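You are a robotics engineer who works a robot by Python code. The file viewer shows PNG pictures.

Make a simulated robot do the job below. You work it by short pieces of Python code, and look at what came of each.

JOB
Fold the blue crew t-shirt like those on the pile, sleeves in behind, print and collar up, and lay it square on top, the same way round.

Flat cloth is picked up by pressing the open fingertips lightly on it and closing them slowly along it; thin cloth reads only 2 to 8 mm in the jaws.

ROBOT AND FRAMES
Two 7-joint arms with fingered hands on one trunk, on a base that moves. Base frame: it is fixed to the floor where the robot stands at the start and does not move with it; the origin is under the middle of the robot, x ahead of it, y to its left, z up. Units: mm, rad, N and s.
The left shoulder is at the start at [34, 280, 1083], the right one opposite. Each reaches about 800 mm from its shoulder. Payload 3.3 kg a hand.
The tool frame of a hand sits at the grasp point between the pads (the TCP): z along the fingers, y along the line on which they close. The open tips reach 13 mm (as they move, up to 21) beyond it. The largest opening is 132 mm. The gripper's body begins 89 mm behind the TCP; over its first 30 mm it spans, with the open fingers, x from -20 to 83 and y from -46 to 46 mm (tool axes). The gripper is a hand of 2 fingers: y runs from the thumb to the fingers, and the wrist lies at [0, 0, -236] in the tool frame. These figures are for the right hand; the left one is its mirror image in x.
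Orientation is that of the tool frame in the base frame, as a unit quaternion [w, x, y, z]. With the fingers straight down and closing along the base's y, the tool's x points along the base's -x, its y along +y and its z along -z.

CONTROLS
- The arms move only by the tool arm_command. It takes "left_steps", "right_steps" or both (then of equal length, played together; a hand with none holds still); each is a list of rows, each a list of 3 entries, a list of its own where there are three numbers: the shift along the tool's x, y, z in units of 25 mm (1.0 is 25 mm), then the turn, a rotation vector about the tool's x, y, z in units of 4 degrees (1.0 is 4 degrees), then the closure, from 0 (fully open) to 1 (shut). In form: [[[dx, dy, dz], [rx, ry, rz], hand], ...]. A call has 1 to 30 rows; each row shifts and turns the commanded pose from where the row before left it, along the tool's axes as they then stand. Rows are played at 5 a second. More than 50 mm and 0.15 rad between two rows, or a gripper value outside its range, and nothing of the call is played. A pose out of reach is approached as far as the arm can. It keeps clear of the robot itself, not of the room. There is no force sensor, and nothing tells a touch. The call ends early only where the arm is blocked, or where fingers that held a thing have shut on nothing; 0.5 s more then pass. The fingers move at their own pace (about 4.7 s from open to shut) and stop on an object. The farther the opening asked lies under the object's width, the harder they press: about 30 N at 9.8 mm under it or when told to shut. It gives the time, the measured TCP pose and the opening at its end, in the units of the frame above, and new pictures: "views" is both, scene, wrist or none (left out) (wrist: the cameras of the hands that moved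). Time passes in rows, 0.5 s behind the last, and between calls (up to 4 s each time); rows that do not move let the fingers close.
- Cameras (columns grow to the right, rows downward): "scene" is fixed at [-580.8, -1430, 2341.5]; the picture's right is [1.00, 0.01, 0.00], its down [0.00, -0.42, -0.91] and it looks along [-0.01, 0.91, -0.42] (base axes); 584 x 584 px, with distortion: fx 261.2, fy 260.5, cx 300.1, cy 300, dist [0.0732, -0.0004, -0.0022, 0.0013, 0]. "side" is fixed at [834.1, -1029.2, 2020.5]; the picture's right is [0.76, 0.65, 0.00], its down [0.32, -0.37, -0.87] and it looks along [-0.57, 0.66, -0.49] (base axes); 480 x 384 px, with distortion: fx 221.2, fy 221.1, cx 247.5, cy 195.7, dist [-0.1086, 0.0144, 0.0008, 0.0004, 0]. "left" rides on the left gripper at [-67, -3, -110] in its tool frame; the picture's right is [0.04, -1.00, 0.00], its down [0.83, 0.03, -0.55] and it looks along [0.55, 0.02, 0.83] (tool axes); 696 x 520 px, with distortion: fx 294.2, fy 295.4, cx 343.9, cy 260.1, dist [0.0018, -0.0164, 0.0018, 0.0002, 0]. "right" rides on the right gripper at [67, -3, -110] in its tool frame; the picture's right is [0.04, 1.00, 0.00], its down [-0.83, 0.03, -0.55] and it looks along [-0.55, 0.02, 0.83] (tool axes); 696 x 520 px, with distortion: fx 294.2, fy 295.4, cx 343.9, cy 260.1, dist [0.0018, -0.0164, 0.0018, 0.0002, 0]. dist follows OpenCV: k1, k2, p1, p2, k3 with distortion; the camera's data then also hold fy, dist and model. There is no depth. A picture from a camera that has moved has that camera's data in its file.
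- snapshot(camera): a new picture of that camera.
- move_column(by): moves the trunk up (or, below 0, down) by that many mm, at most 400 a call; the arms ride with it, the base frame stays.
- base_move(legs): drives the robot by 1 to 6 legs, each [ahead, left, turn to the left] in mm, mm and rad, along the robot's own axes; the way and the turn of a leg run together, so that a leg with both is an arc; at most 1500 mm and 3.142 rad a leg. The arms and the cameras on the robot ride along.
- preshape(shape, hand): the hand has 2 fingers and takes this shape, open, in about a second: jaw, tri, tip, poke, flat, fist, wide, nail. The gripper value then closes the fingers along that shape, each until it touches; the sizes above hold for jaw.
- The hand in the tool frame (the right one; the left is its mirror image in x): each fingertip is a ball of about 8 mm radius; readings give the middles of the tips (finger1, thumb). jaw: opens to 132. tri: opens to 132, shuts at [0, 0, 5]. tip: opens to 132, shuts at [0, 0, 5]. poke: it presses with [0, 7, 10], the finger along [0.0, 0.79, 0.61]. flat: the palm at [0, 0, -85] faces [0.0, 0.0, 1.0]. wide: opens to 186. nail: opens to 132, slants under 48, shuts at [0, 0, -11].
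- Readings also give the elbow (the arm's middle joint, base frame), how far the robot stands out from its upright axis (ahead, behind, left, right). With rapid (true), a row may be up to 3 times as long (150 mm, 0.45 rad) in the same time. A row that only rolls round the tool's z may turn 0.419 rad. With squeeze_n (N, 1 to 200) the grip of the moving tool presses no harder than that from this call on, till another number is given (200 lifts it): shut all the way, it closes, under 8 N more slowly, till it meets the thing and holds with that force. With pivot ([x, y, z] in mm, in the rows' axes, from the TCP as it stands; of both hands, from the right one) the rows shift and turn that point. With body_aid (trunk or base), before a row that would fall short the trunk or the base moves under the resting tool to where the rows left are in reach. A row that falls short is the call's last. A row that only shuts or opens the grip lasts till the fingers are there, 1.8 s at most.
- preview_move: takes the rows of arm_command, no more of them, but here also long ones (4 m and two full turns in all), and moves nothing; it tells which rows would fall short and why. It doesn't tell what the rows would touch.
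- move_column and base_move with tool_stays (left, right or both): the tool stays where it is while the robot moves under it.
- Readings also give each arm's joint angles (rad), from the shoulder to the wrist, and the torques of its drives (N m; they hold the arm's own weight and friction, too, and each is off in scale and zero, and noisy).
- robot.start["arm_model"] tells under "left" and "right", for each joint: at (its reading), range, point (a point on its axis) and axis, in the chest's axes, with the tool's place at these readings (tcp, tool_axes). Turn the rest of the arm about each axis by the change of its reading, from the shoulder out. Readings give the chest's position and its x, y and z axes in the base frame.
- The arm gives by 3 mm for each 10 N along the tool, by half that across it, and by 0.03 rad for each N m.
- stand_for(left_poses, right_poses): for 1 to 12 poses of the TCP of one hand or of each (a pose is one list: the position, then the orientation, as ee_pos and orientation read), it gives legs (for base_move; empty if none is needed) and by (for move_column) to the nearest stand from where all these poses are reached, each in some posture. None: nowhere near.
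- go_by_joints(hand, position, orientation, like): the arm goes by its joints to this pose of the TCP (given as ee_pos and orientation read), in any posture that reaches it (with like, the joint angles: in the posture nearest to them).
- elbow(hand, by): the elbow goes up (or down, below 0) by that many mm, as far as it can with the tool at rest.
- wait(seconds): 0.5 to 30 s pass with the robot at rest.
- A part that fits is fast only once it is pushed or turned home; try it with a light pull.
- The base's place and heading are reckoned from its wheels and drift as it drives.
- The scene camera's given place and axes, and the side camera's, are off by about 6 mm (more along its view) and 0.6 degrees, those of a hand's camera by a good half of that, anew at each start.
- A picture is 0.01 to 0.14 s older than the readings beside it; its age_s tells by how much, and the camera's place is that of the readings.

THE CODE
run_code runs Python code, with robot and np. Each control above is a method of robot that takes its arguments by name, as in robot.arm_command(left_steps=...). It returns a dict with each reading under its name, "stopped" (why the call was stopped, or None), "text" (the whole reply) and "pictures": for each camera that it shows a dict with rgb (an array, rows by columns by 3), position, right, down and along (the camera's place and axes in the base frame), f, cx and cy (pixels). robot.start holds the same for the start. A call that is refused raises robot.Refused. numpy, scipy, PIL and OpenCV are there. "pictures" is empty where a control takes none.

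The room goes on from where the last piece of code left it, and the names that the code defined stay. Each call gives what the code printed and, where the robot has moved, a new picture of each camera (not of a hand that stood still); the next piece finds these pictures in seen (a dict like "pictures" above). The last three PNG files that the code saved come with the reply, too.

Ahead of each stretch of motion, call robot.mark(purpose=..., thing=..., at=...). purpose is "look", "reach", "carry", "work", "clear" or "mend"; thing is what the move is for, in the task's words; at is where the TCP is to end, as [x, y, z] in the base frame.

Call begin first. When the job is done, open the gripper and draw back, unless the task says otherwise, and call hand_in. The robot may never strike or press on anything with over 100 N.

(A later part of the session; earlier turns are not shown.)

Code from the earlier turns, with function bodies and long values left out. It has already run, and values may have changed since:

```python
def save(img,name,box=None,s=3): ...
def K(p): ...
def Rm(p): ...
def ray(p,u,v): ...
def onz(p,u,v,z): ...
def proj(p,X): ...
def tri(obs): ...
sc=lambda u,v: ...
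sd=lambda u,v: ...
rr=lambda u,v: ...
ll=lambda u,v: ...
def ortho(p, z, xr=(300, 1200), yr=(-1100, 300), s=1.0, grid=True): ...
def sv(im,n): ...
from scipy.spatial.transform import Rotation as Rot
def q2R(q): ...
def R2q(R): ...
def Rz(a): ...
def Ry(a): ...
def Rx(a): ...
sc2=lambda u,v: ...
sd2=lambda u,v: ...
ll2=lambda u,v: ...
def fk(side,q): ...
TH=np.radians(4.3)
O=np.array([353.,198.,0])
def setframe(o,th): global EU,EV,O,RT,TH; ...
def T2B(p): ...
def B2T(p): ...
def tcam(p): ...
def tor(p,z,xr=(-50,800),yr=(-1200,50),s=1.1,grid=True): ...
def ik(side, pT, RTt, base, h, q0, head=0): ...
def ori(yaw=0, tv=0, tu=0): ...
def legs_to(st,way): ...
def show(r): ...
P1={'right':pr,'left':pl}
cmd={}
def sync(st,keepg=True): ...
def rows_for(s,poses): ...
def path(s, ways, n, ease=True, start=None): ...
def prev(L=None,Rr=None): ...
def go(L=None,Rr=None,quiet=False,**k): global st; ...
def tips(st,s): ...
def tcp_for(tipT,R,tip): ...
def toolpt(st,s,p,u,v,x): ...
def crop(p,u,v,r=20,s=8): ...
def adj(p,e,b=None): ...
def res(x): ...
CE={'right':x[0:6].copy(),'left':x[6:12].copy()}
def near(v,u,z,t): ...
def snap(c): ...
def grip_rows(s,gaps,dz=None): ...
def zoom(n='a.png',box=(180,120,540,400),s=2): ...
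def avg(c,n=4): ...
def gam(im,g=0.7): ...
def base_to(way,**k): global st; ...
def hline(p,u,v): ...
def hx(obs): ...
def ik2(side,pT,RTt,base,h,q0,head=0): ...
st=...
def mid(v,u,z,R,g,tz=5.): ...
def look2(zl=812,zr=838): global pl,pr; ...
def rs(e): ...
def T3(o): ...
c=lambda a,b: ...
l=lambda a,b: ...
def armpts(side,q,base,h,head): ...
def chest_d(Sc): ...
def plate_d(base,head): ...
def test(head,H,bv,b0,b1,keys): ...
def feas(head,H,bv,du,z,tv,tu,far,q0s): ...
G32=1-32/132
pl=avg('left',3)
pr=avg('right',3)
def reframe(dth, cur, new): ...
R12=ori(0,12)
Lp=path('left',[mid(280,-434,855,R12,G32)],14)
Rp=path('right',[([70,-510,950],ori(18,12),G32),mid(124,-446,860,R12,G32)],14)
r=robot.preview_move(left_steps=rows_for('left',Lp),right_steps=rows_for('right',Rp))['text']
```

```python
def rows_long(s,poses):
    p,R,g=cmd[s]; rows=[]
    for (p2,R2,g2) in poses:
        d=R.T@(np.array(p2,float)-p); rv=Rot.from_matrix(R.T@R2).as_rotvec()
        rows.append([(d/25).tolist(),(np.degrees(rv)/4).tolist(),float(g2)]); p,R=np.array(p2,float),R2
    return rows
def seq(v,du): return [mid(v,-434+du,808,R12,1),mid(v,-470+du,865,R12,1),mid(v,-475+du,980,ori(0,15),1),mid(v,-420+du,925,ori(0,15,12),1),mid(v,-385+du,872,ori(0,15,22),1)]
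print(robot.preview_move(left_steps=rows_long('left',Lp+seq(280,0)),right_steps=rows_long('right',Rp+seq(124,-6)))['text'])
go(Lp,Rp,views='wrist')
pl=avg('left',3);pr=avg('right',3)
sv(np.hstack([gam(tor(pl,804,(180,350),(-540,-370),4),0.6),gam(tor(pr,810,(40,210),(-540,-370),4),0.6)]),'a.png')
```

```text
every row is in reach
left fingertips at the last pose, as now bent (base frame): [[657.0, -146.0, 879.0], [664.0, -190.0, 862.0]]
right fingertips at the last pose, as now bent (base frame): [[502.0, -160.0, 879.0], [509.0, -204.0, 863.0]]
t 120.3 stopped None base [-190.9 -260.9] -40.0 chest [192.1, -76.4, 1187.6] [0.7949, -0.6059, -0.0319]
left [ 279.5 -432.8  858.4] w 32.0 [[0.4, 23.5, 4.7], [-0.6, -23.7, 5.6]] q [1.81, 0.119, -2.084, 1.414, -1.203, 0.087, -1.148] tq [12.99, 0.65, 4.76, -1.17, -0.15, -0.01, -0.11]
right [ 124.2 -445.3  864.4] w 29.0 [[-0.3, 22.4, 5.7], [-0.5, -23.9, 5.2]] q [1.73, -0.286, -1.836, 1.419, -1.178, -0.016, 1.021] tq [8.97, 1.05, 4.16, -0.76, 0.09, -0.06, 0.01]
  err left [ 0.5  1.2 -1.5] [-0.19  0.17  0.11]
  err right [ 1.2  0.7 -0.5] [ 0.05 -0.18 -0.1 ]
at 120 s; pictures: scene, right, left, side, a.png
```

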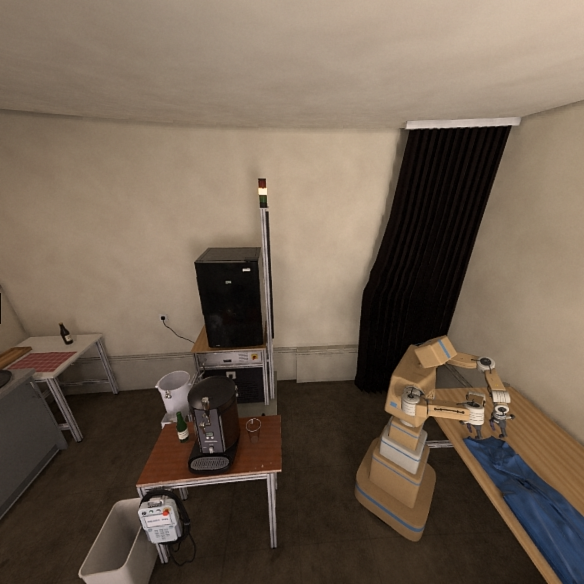

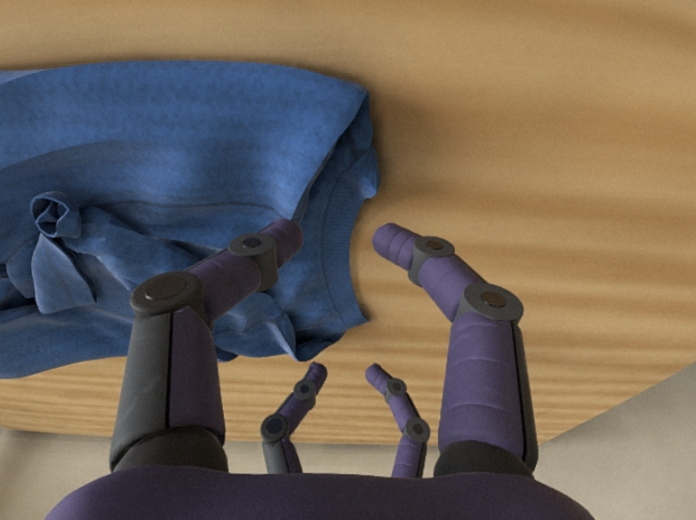

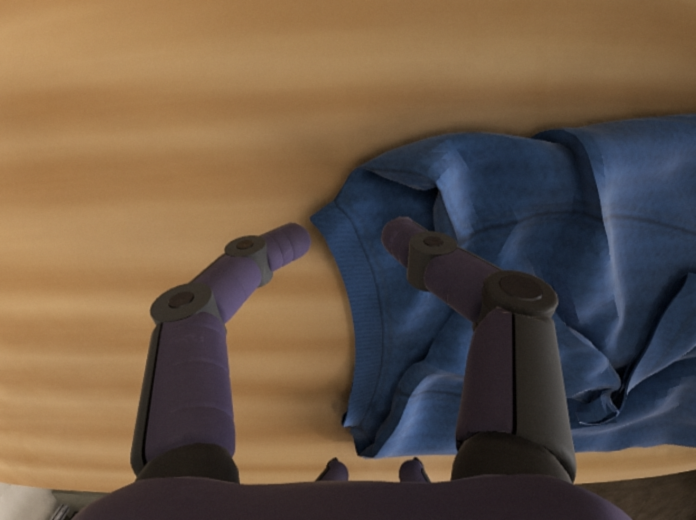

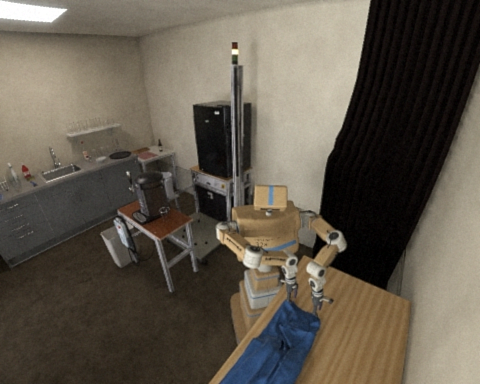

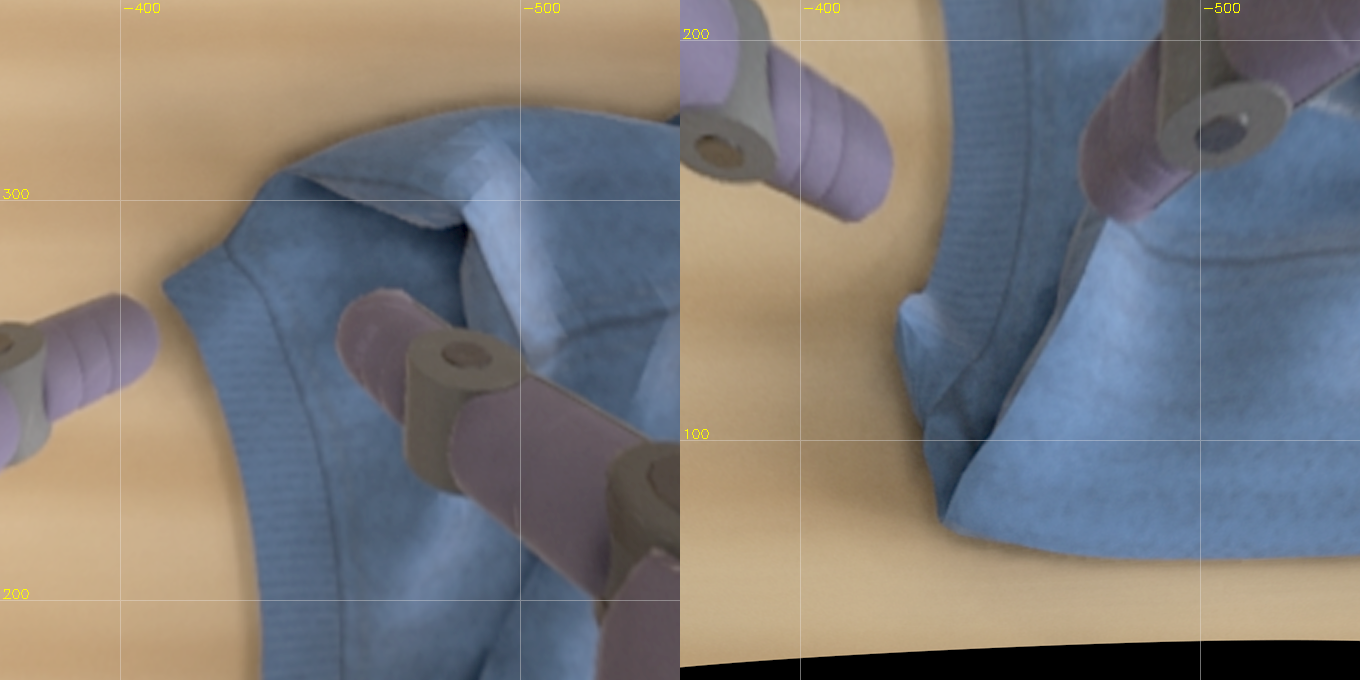

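```python
G30=1-31/132; RN=ori(0,12,-2)
Lp=path('left',[mid(281,-441,818,R12,G32)],5)+[mid(281,-441,z,R12,G32) for z in (812,809,807.5)]
Rp=path('right',[mid(118,-448,822,RN,G32)],5)+[mid(118,-448,z,RN,G32) for z in (815,811,809)]
r=robot.preview_move(left_steps=rows_for('left',Lp),right_steps=rows_for('right',Rp))['text'];print(r)
if r.startswith('every row'):
    go(Lp,Rp,views='wrist')
    for s in ['left','right']: print(tips(st,s))
    zoom('a.png',(200,120,500,360),2.6)
```

```text
every row is in reach
left fingertips at the last pose, as now bent (base frame): [[663.0, -200.0, 806.0], [666.0, -248.0, 806.0]]
right fingertips at the last pose, as now bent (base frame): [[502.0, -216.0, 807.0], [504.0, -263.0, 809.0]]
t 122.6 stopped None base [-190.9 -260.9] -40.0 chest [190.4, -75.8, 1188.4] [0.795, -0.6059, -0.0302]
left [ 280.5 -440.4  814.3] w 33.2 [[0.4, 23.5, 4.7], [0.2, -23.7, 4.2]] q [1.7, 0.068, -2.135, 1.29, -1.131, 0.049, -1.192] tq [10.92, 0.41, 3.33, -0.65, 0.01, 0.2, -0.1]
right [ 118.2 -446.9  816.6] w 30.2 [[-0.3, 22.4, 5.7], [-0.5, -23.9, 5.2]] q [1.503, -0.297, -1.766, 1.311, -1.286, -0.237, 0.899] tq [7.07, -1.59, 2.89, -0.16, 0.12, 0.13, 0.03]
  err left [0.6 0.6 1.9] [-0.31  0.06  0.09]
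  err right [1.2 0.9 2.7] [-0.16 -0.01  0.09]
[array([ 281.1, -416.9,  809.5]), array([ 281.2, -464.1,  810.3])]
[array([ 119.8, -424.8,  810.3]), array([ 119.6, -471. ,  812.5])]
at 123 s; pictures: scene, right, left, side, a.png
```

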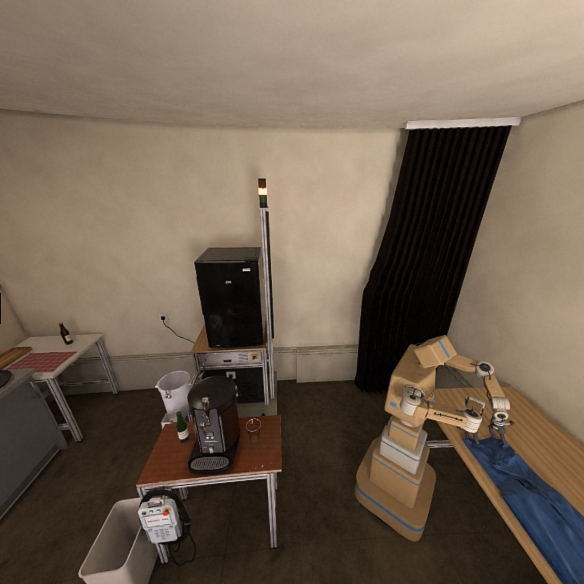

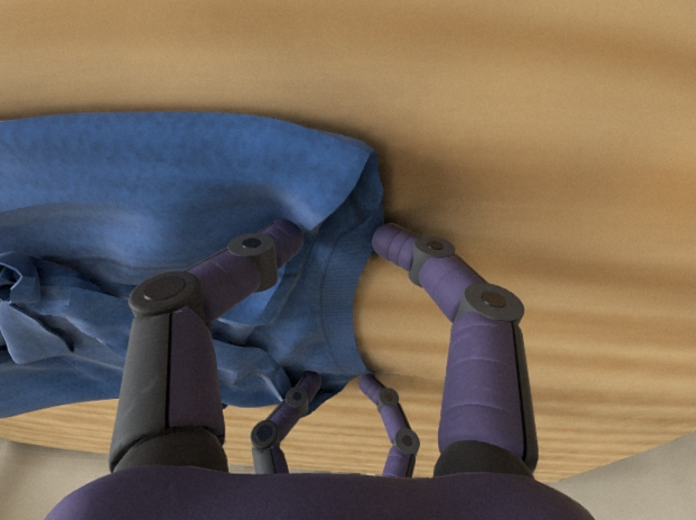

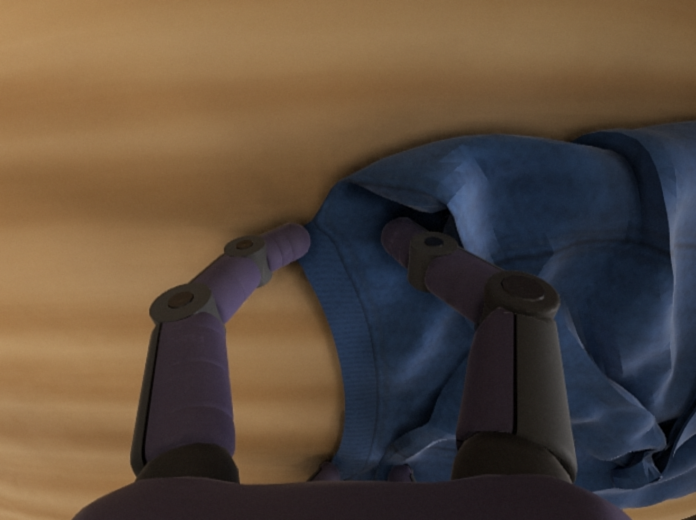

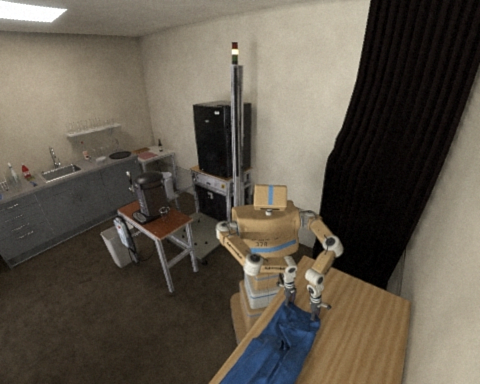

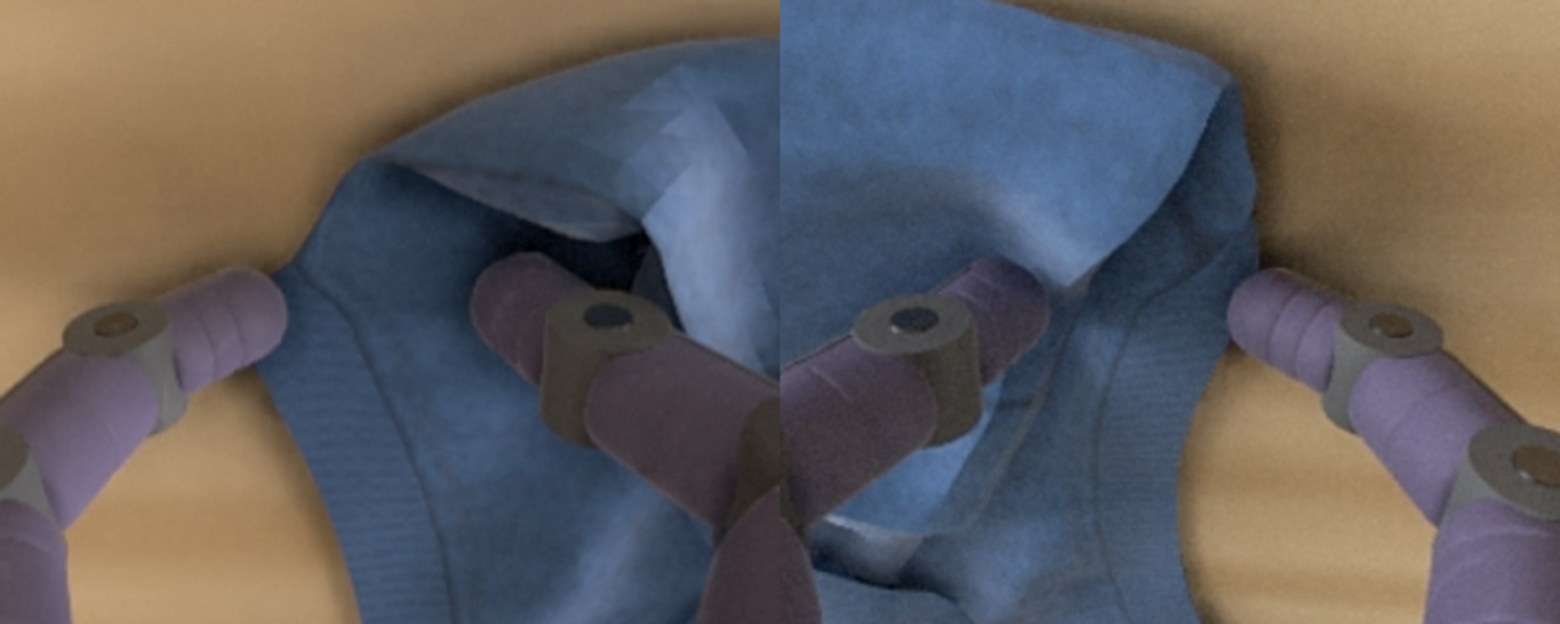

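```python
gl=[28,24,20,16,12.5,0,0,0,0]
Lp=[mid(281,-441-3*(32-w)/32,807.5,R12,1-w/132,5 if w>0 else 3.5) for w in gl]
Rp=[mid(118,-448-9*(32-w)/32,809,RN,1-w/132,5 if w>0 else 3.5) for w in gl]
go(Lp,Rp,views='wrist')
for s in ['left','right']: print(tips(st,s))
zoom('a.png',(200,120,500,360),2.6)
```

```text
t 124.6 stopped None base [-190.9 -260.8] -40.0 chest [190.3, -75.4, 1188.3] [0.795, -0.6059, -0.03]
left [ 280.6 -443.4  812.3] w 13.5 [[-0.3, 7.0, 0.9], [-0.1, -9.7, 2.1]] q [1.693, 0.052, -2.138, 1.264, -1.129, 0.056, -1.201] tq [10.53, 0.81, 3.67, -0.39, 0.42, 0.03, -0.13]
right [ 118.2 -454.3  815. ] w 11.2 [[-0.6, 6.2, 2.0], [-0.2, -8.1, 2.1]] q [1.501, -0.274, -1.768, 1.318, -1.276, -0.236, 0.881] tq [7.26, 0.1, 2.37, 0.19, -0.19, -0.03, 0.04]
  err left [0.3 0.6 1.4] [-0.2  -0.06  0.11]
  err right [0.9 2.5 2.6] [-0.03 -0.01 -0.01]
[array([ 281. , -436.4,  811.5]), array([ 281.1, -453.1,  810.3])]
[array([ 119.3, -448.2,  813. ]), array([ 118.8, -462.5,  813.3])]
at 125 s; pictures: scene, right, left, side, a.png
```

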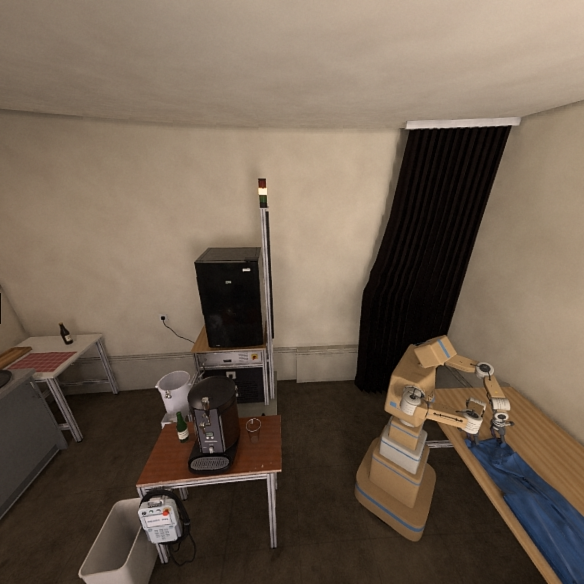

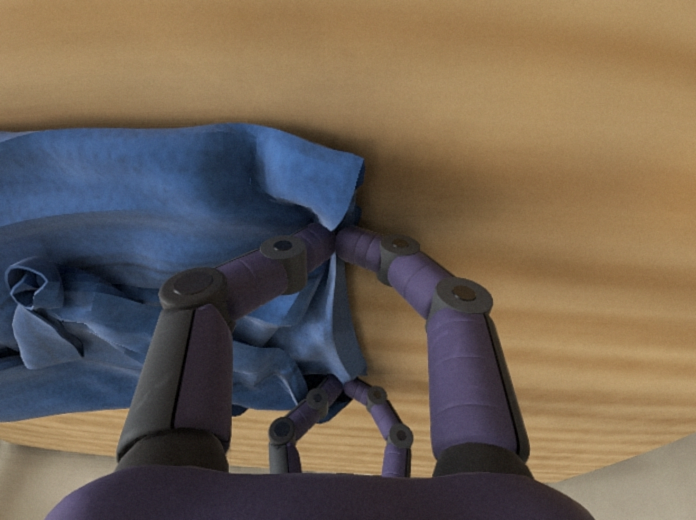

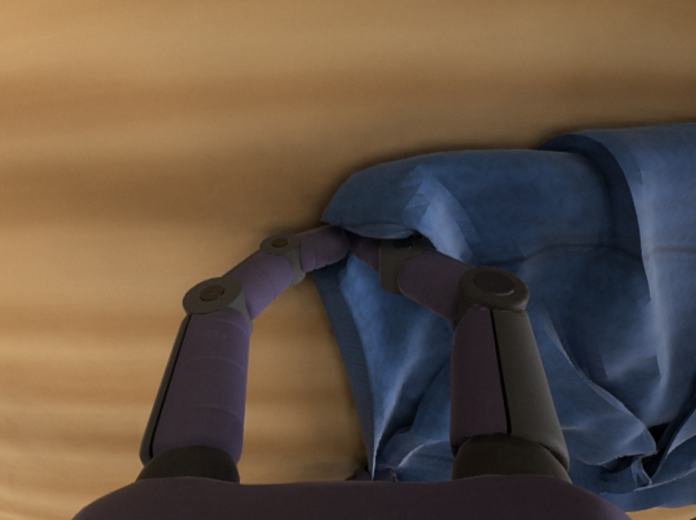

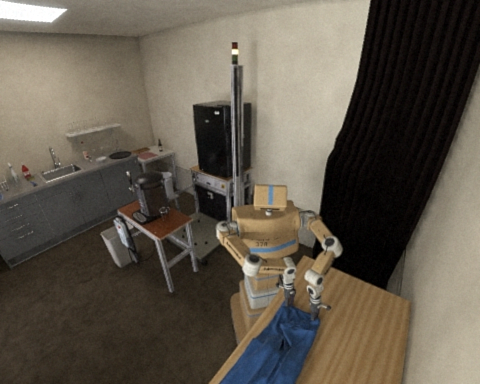

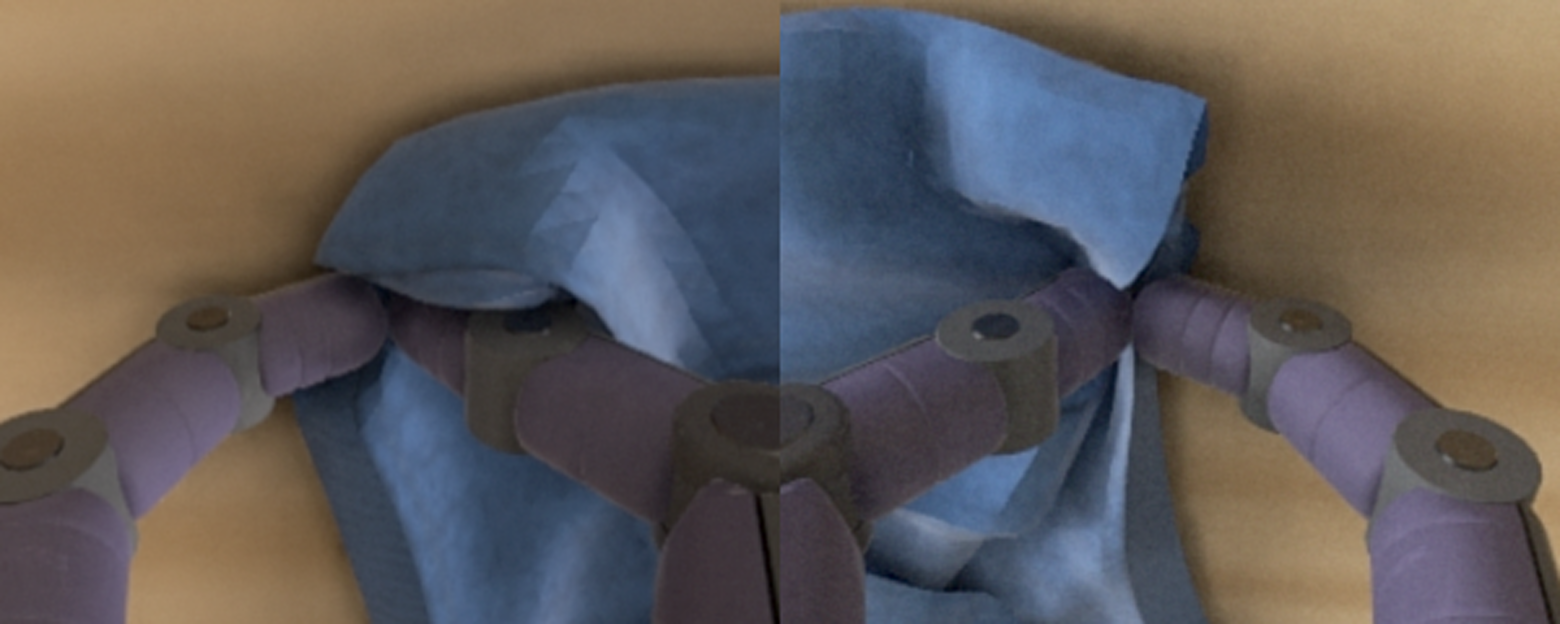

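```python
robot.mark(purpose='work',thing='blue crew t-shirt: fold the collar half over onto the pile',at=T2B([281,-1045,875]).tolist())
Lp=path('left',[([280,-452,835],R12,1),([281,-488,872],ori(0,13),1)],8); Rp=path('right',[([117,-462,836],R12,1),([116,-492,872],ori(0,13),1)],8)
r=robot.preview_move(left_steps=rows_for('left',Lp),right_steps=rows_for('right',Rp))['text'];print(r)
if r.startswith('every row'):
    go(Lp,Rp,views='wrist')
    zoom('a.png',(160,80,560,480),2)
    save(gam(avg('side',4)['rgb'],0.6),'c.png',(235,270,345,384),8)
```

```text
every row is in reach
left fingertips at the last pose, as now bent (base frame): [[667.0, -264.0, 870.0], [668.0, -281.0, 869.0]]
right fingertips at the last pose, as now bent (base frame): [[503.0, -277.0, 870.0], [503.0, -292.0, 870.0]]
t 127.3 stopped None base [-190.9 -260.9] -40.0 chest [191.8, -77.0, 1186.2] [0.7949, -0.6059, -0.0323]
left [ 281.5 -487.   870.3] w 12.8 [[0.2, 5.6, 1.0], [-0.1, -9.7, 2.1]] q [1.796, -0.093, -2.128, 1.058, -1.22, 0.223, -1.271] tq [14.46, 2.03, 3.9, -1.52, -0.02, -0.19, -0.06]
right [ 116.9 -490.9  872.2] w 11.0 [[-0.6, 6.2, 2.0], [-0.2, -8.1, 2.1]] q [1.703, -0.129, -1.768, 1.508, -1.232, -0.072, 0.937] tq [9.53, 0.22, 4.49, -0.83, 0.12, -0.08, 0.0]
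  err left [ 0.5  1.  -1.7] [-0.1 -0.1  0. ]
  err right [0.9 1.1 0.2] [0.02 0.02 0.02]
at 127 s; pictures: scene, right, left, side, a.png, c.png
```

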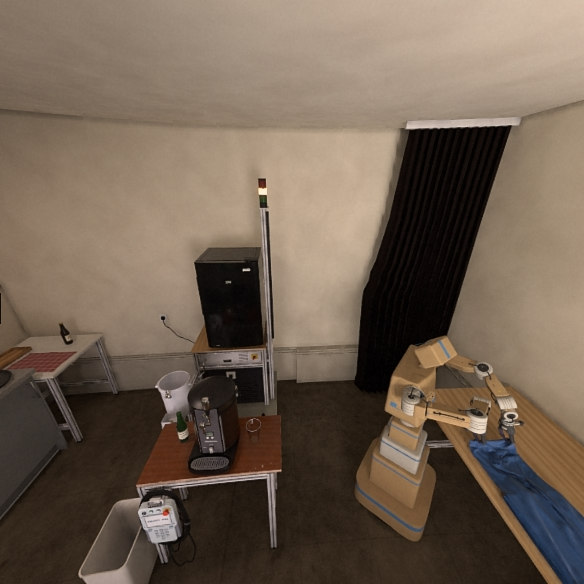

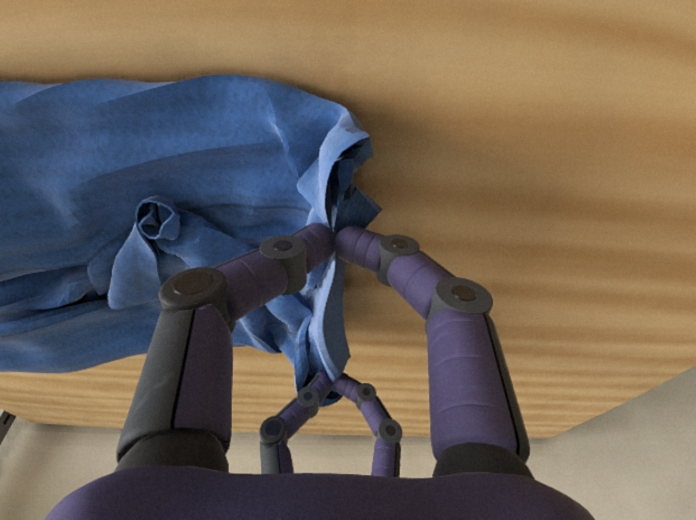

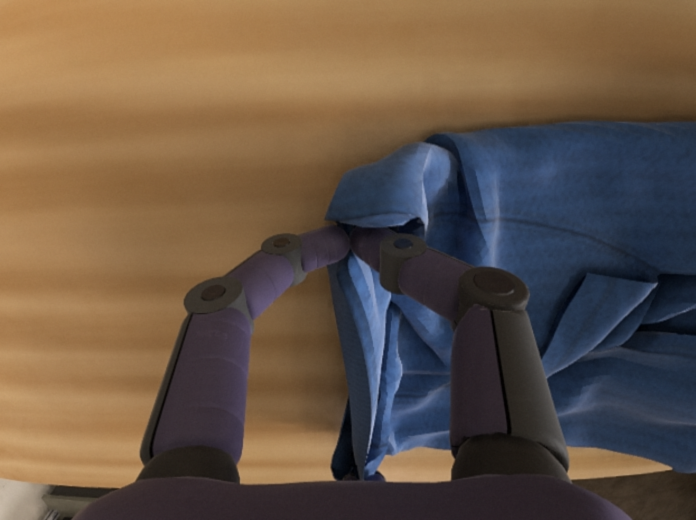

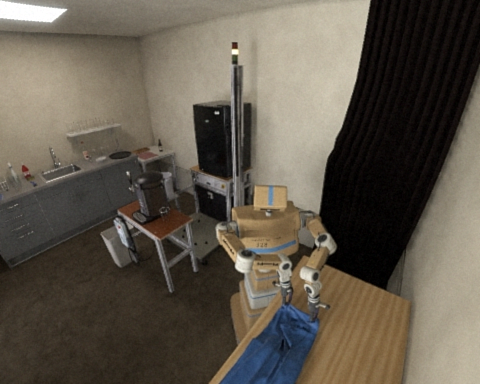

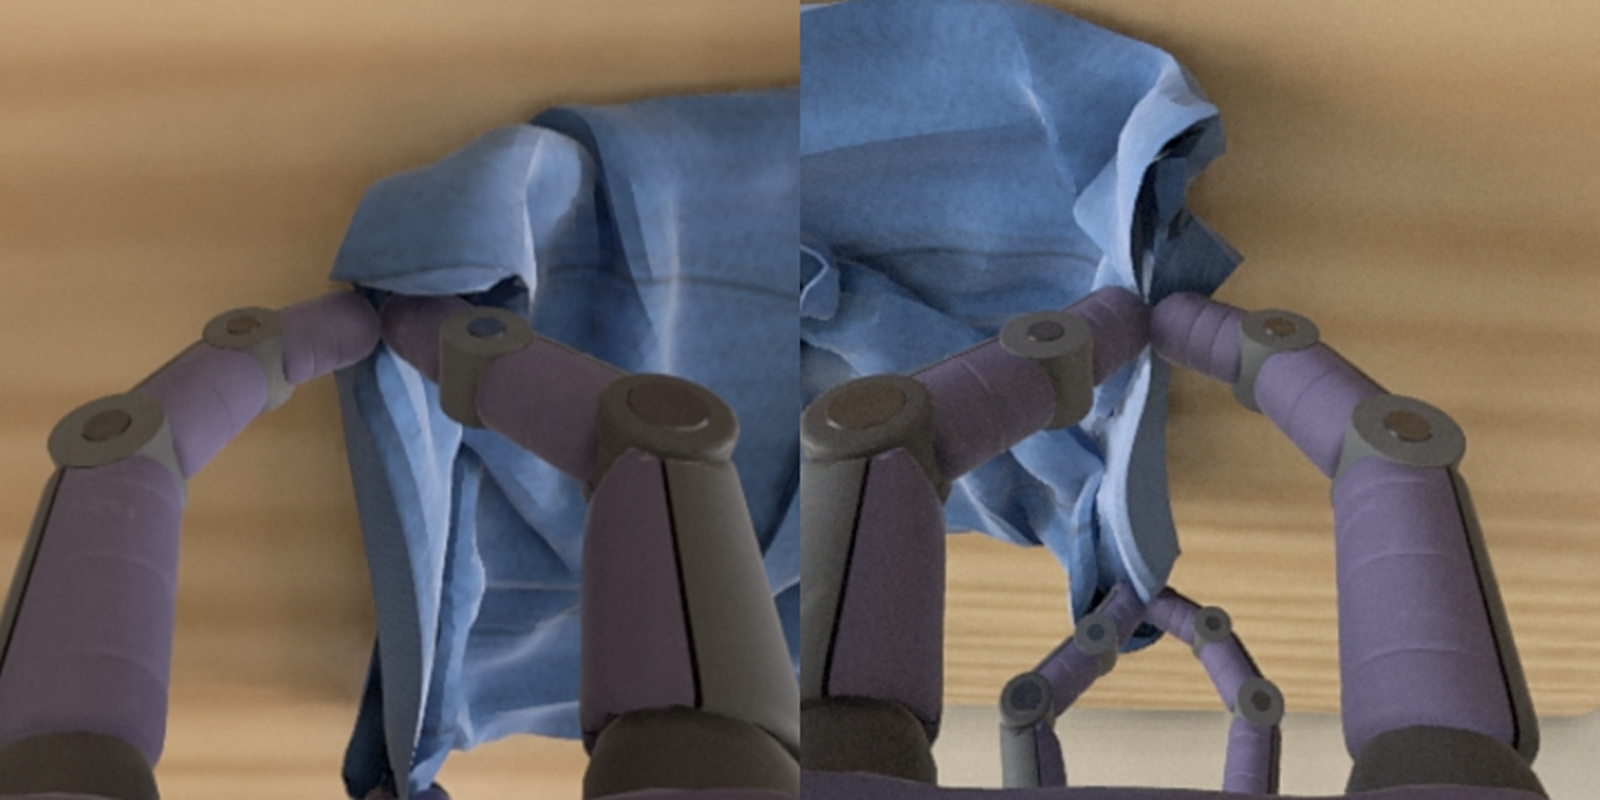

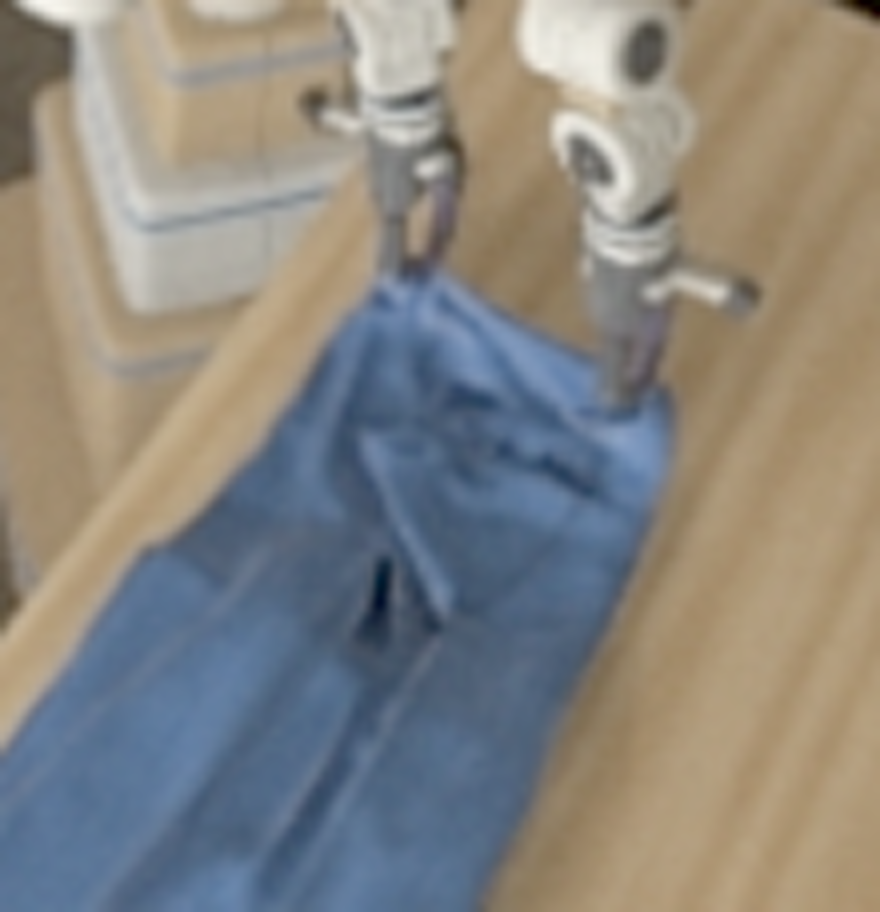

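```python
def resync(dl=(0.4,1.0,-1.6),dr=(0.8,1.0,-0.2)):
    old=dict(cmd); sync(st)
    for s,d in [('left',dl),('right',dr)]:
        p,R,g=cmd[s]; cmd[s]=(p-d,R,g)
base_to([(-191,-371,-40)]); resync()
uL=cmd['left'][0][1];uR=cmd['right'][0][1]
Lp=path('left',[([281,uL+2,985],ori(0,15),1)],8); Rp=path('right',[([116,uL+2,985],ori(0,15),1)],8)
r=robot.preview_move(left_steps=rows_for('left',Lp),right_steps=rows_for('right',Rp))['text'];print(r)
if r.startswith('every row'):
    go(Lp,Rp,views='wrist')
    save(gam(avg('side',4)['rgb'],0.6),'c.png',(225,270,345,384),8)
```

```text
[[70.67245421906752, -84.39147351391374, -4.0751265494520794e-05]]
t 128.9 stopped None base [-190.4 -374.5] -40.4 chest [200.1, -186.6, 1186.2] [0.7938, -0.6072, -0.0327]
left [ 283.7 -597.5  870. ] w 12.8 [[0.2, 5.6, 1.0], [-0.1, -9.7, 2.1]] q [1.794, -0.094, -2.128, 1.056, -1.22, 0.225, -1.272] tq [14.11, 1.96, 3.86, -1.33, -0.14, -0.26, -0.05]
right [ 119.3 -601.4  871.9] w 11.0 [[-0.6, 6.2, 2.0], [-0.2, -8.1, 2.1]] q [1.703, -0.127, -1.768, 1.506, -1.232, -0.07, 0.937] tq [9.61, 0.61, 4.55, -0.23, 0.11, -0.13, 0.06]
  err left [ 3.8  7.4 -2. ]
  err right [ 4.5  6.3 -0.1]
every row is in reach
left fingertips at the last pose, as now bent (base frame): [[672.0, -373.0, 983.0], [673.0, -389.0, 982.0]]
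right fingertips at the last pose, as now bent (base frame): [[508.0, -381.0, 983.0], [509.0, -396.0, 983.0]]
t 131.2 stopped None base [-190.4 -374.1] -40.4 chest [199.3, -185.2, 1193.4] [0.794, -0.6071, -0.03]
left [ 280.9 -594.6  983.9] w 12.8 [[0.2, 5.6, 1.0], [-0.1, -9.7, 2.1]] q [2.073, -0.113, -2.162, 1.147, -1.276, 0.442, -1.243] tq [13.13, 2.34, 2.91, -2.95, -0.27, -0.16, -0.13]
right [ 116.5 -594.8  984.5] w 10.5 [[-0.6, 6.2, 2.0], [-0.2, -8.1, 2.1]] q [2.04, -0.105, -1.749, 1.623, -1.19, 0.199, 1.082] tq [8.78, 2.32, 4.16, -2.97, 0.08, -0.07, -0.05]
  err left [-0.1  1.9 -1.1] [ 0.11  0.05 -0.2 ]
  err right [ 0.5  1.7 -0.5] [-0.22  0.3  -0.24]
at 132 s; pictures: scene, right, left, side, c.png
```

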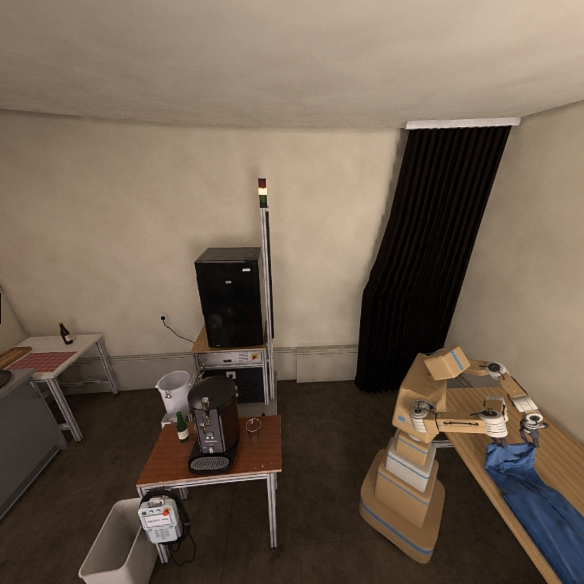

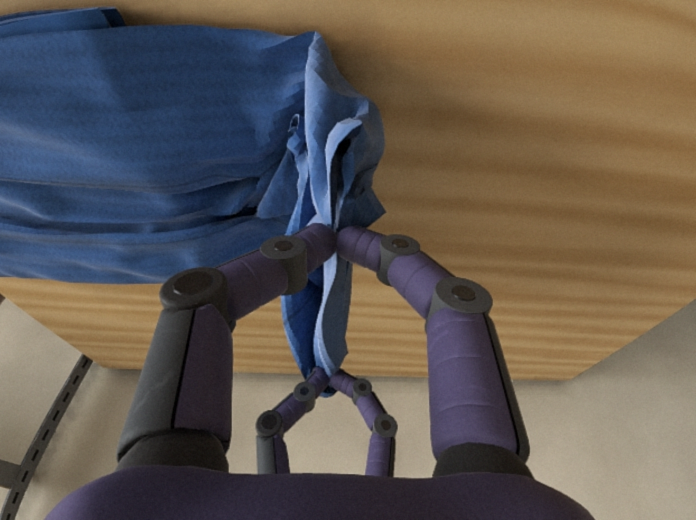

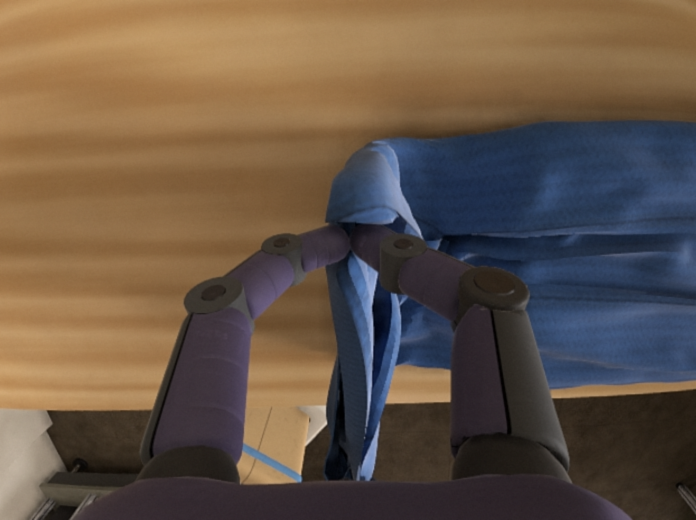

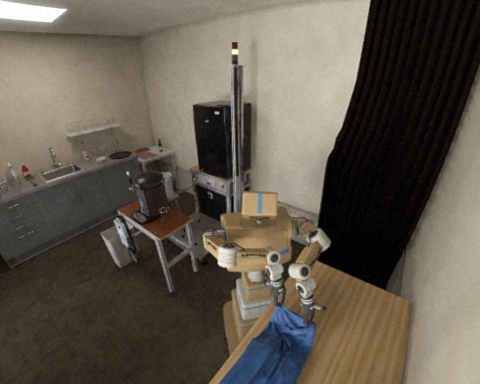

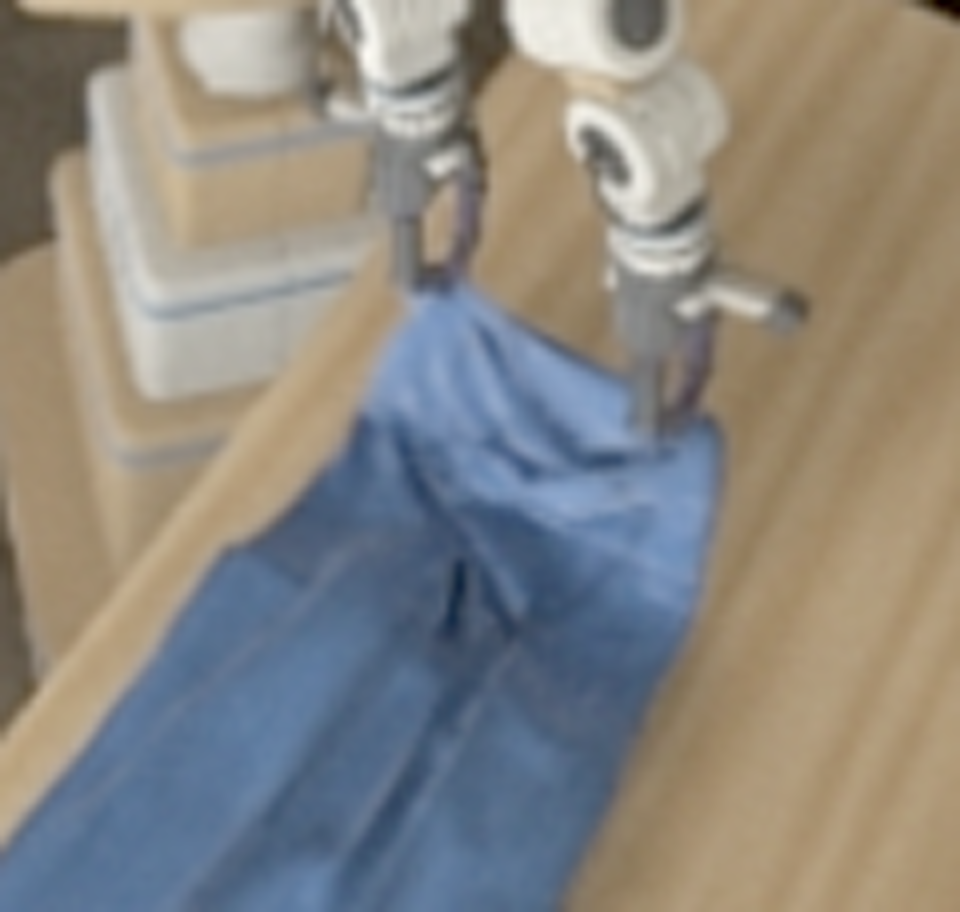

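```python
base_to([(-192,-675,-40)]); resync()
save(gam(avg('side',4)['rgb'],0.6),'c.png',(200,290,330,384),8)
pl=avg('left',2);pr=avg('right',2)
sv(np.vstack([gam(tor(pl,840,(0,400),(-1200,-600),1.6)),gam(tor(pr,840,(0,400),(-1200,-600),1.6))]),'a.png')
```

```text
[[192.96778908355873, -230.89193923992372, 0.006959248734505485]]
t 134.0 stopped None base [-189.4 -675.1] -39.48 chest [215.4, -490.3, 1193.5] [0.8009, -0.598, -0.0304]
left [ 284.1 -894.7  983.4] w 12.8 [[0.2, 5.6, 1.0], [-0.1, -9.7, 2.1]] q [2.072, -0.113, -2.162, 1.145, -1.278, 0.442, -1.243] tq [13.63, 2.96, 3.96, -2.0, -0.13, -0.34, -0.04]
right [ 120.  -897.   984.7] w 10.5 [[-0.6, 6.2, 2.0], [-0.2, -8.1, 2.1]] q [2.039, -0.099, -1.747, 1.632, -1.189, 0.19, 1.087] tq [9.14, 2.8, 4.39, -2.15, 0.09, -0.16, 0.05]
  err left [-1.4 -4.7 -1.6]
  err right [-0.4 -4.4 -0.3]
at 134 s; pictures: scene, right, left, side, c.png, a.png
```

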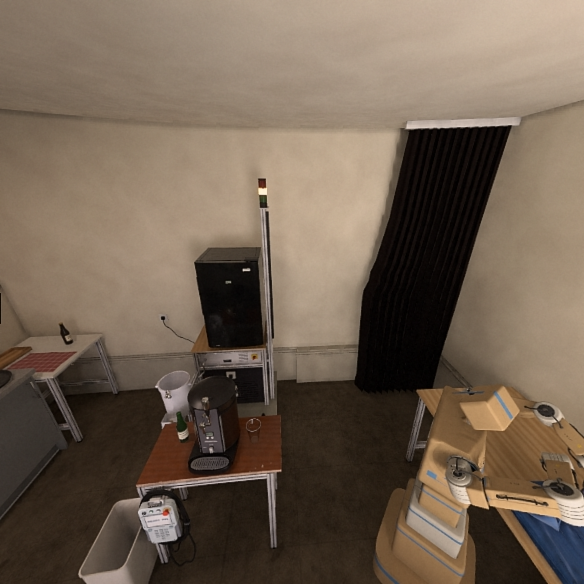

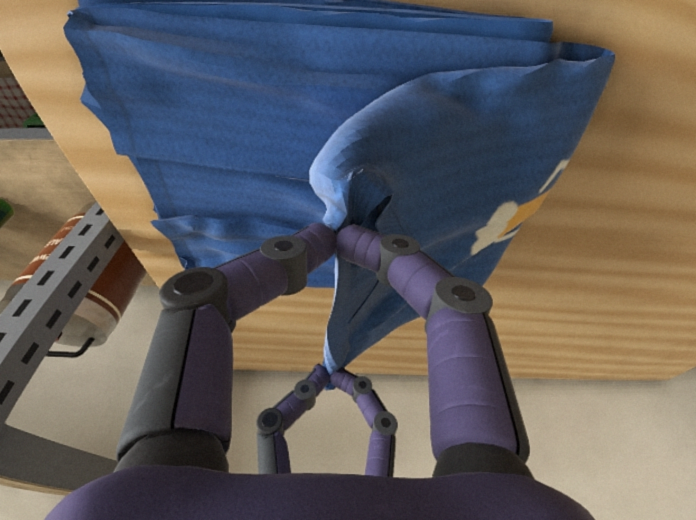

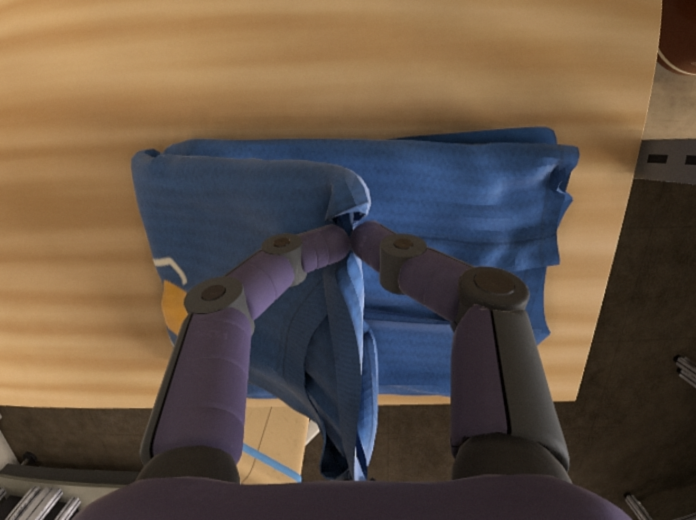

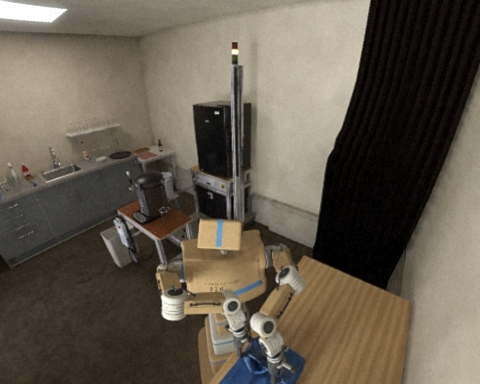

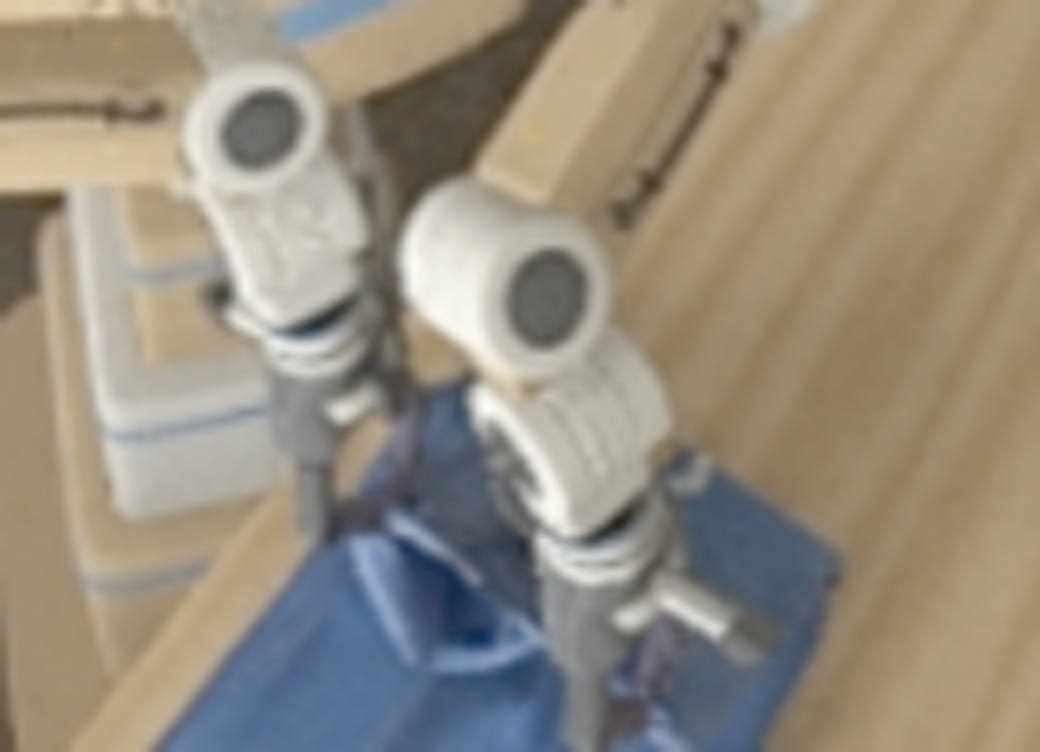

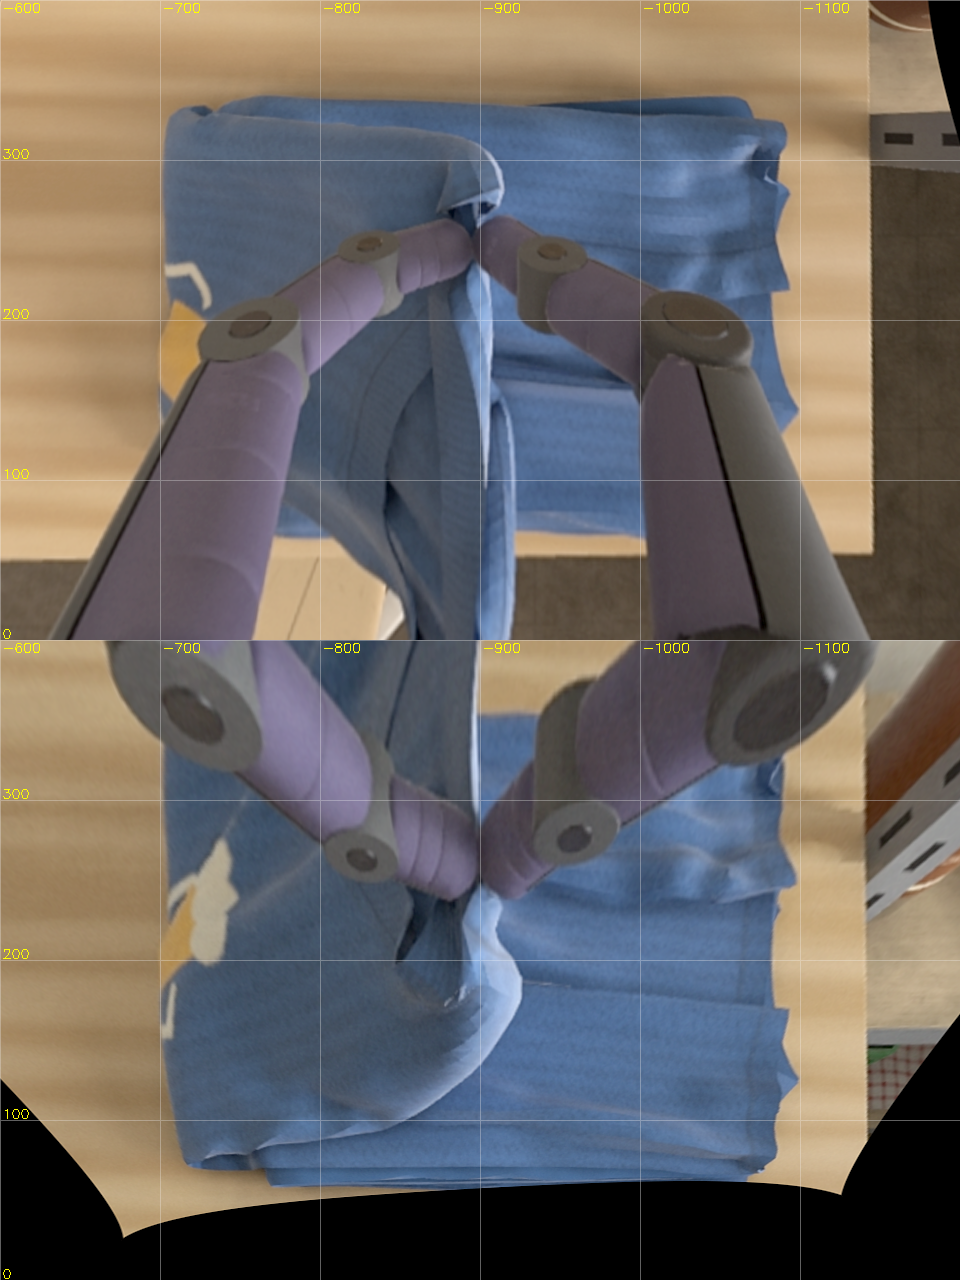

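```python
base_to([(-192,-786,-39.7)]); resync()
def look3(z=850,xr=(20,380),yr=(-1180,-660),s=1.9):
    global pl,pr
    pl=avg('left',2);pr=avg('right',2)
    sv(np.vstack([gam(tor(pl,z,xr,yr,s)),gam(tor(pr,z,xr,yr,s))]),'a.png')
look3(840)
```

```text
[[68.68628071392897, -87.08428962341382, -0.003804763509511644]]
t 135.8 stopped None base [-190.4 -792.1] -39.88 chest [218.6, -602.6, 1193.5] [0.7984, -0.6014, -0.0299]
left [  280.5 -1008.9   983.7] w 12.8 [[0.2, 5.6, 1.0], [-0.1, -9.7, 2.1]] q [2.072, -0.113, -2.161, 1.148, -1.278, 0.44, -1.241] tq [13.67, 3.27, 3.77, -2.65, -0.08, -0.19, -0.09]
right [  116.6 -1010.5   985. ] w 10.5 [[-0.6, 6.2, 2.0], [-0.2, -8.1, 2.1]] q [2.04, -0.099, -1.745, 1.634, -1.189, 0.188, 1.087] tq [9.32, 2.55, 4.13, -2.94, 0.09, -0.1, -0.03]
  err left [-0.6  7.1 -1.3]
  err right [-0.2  6.7  0.1]
at 136 s; pictures: scene, right, left, side, a.png
```

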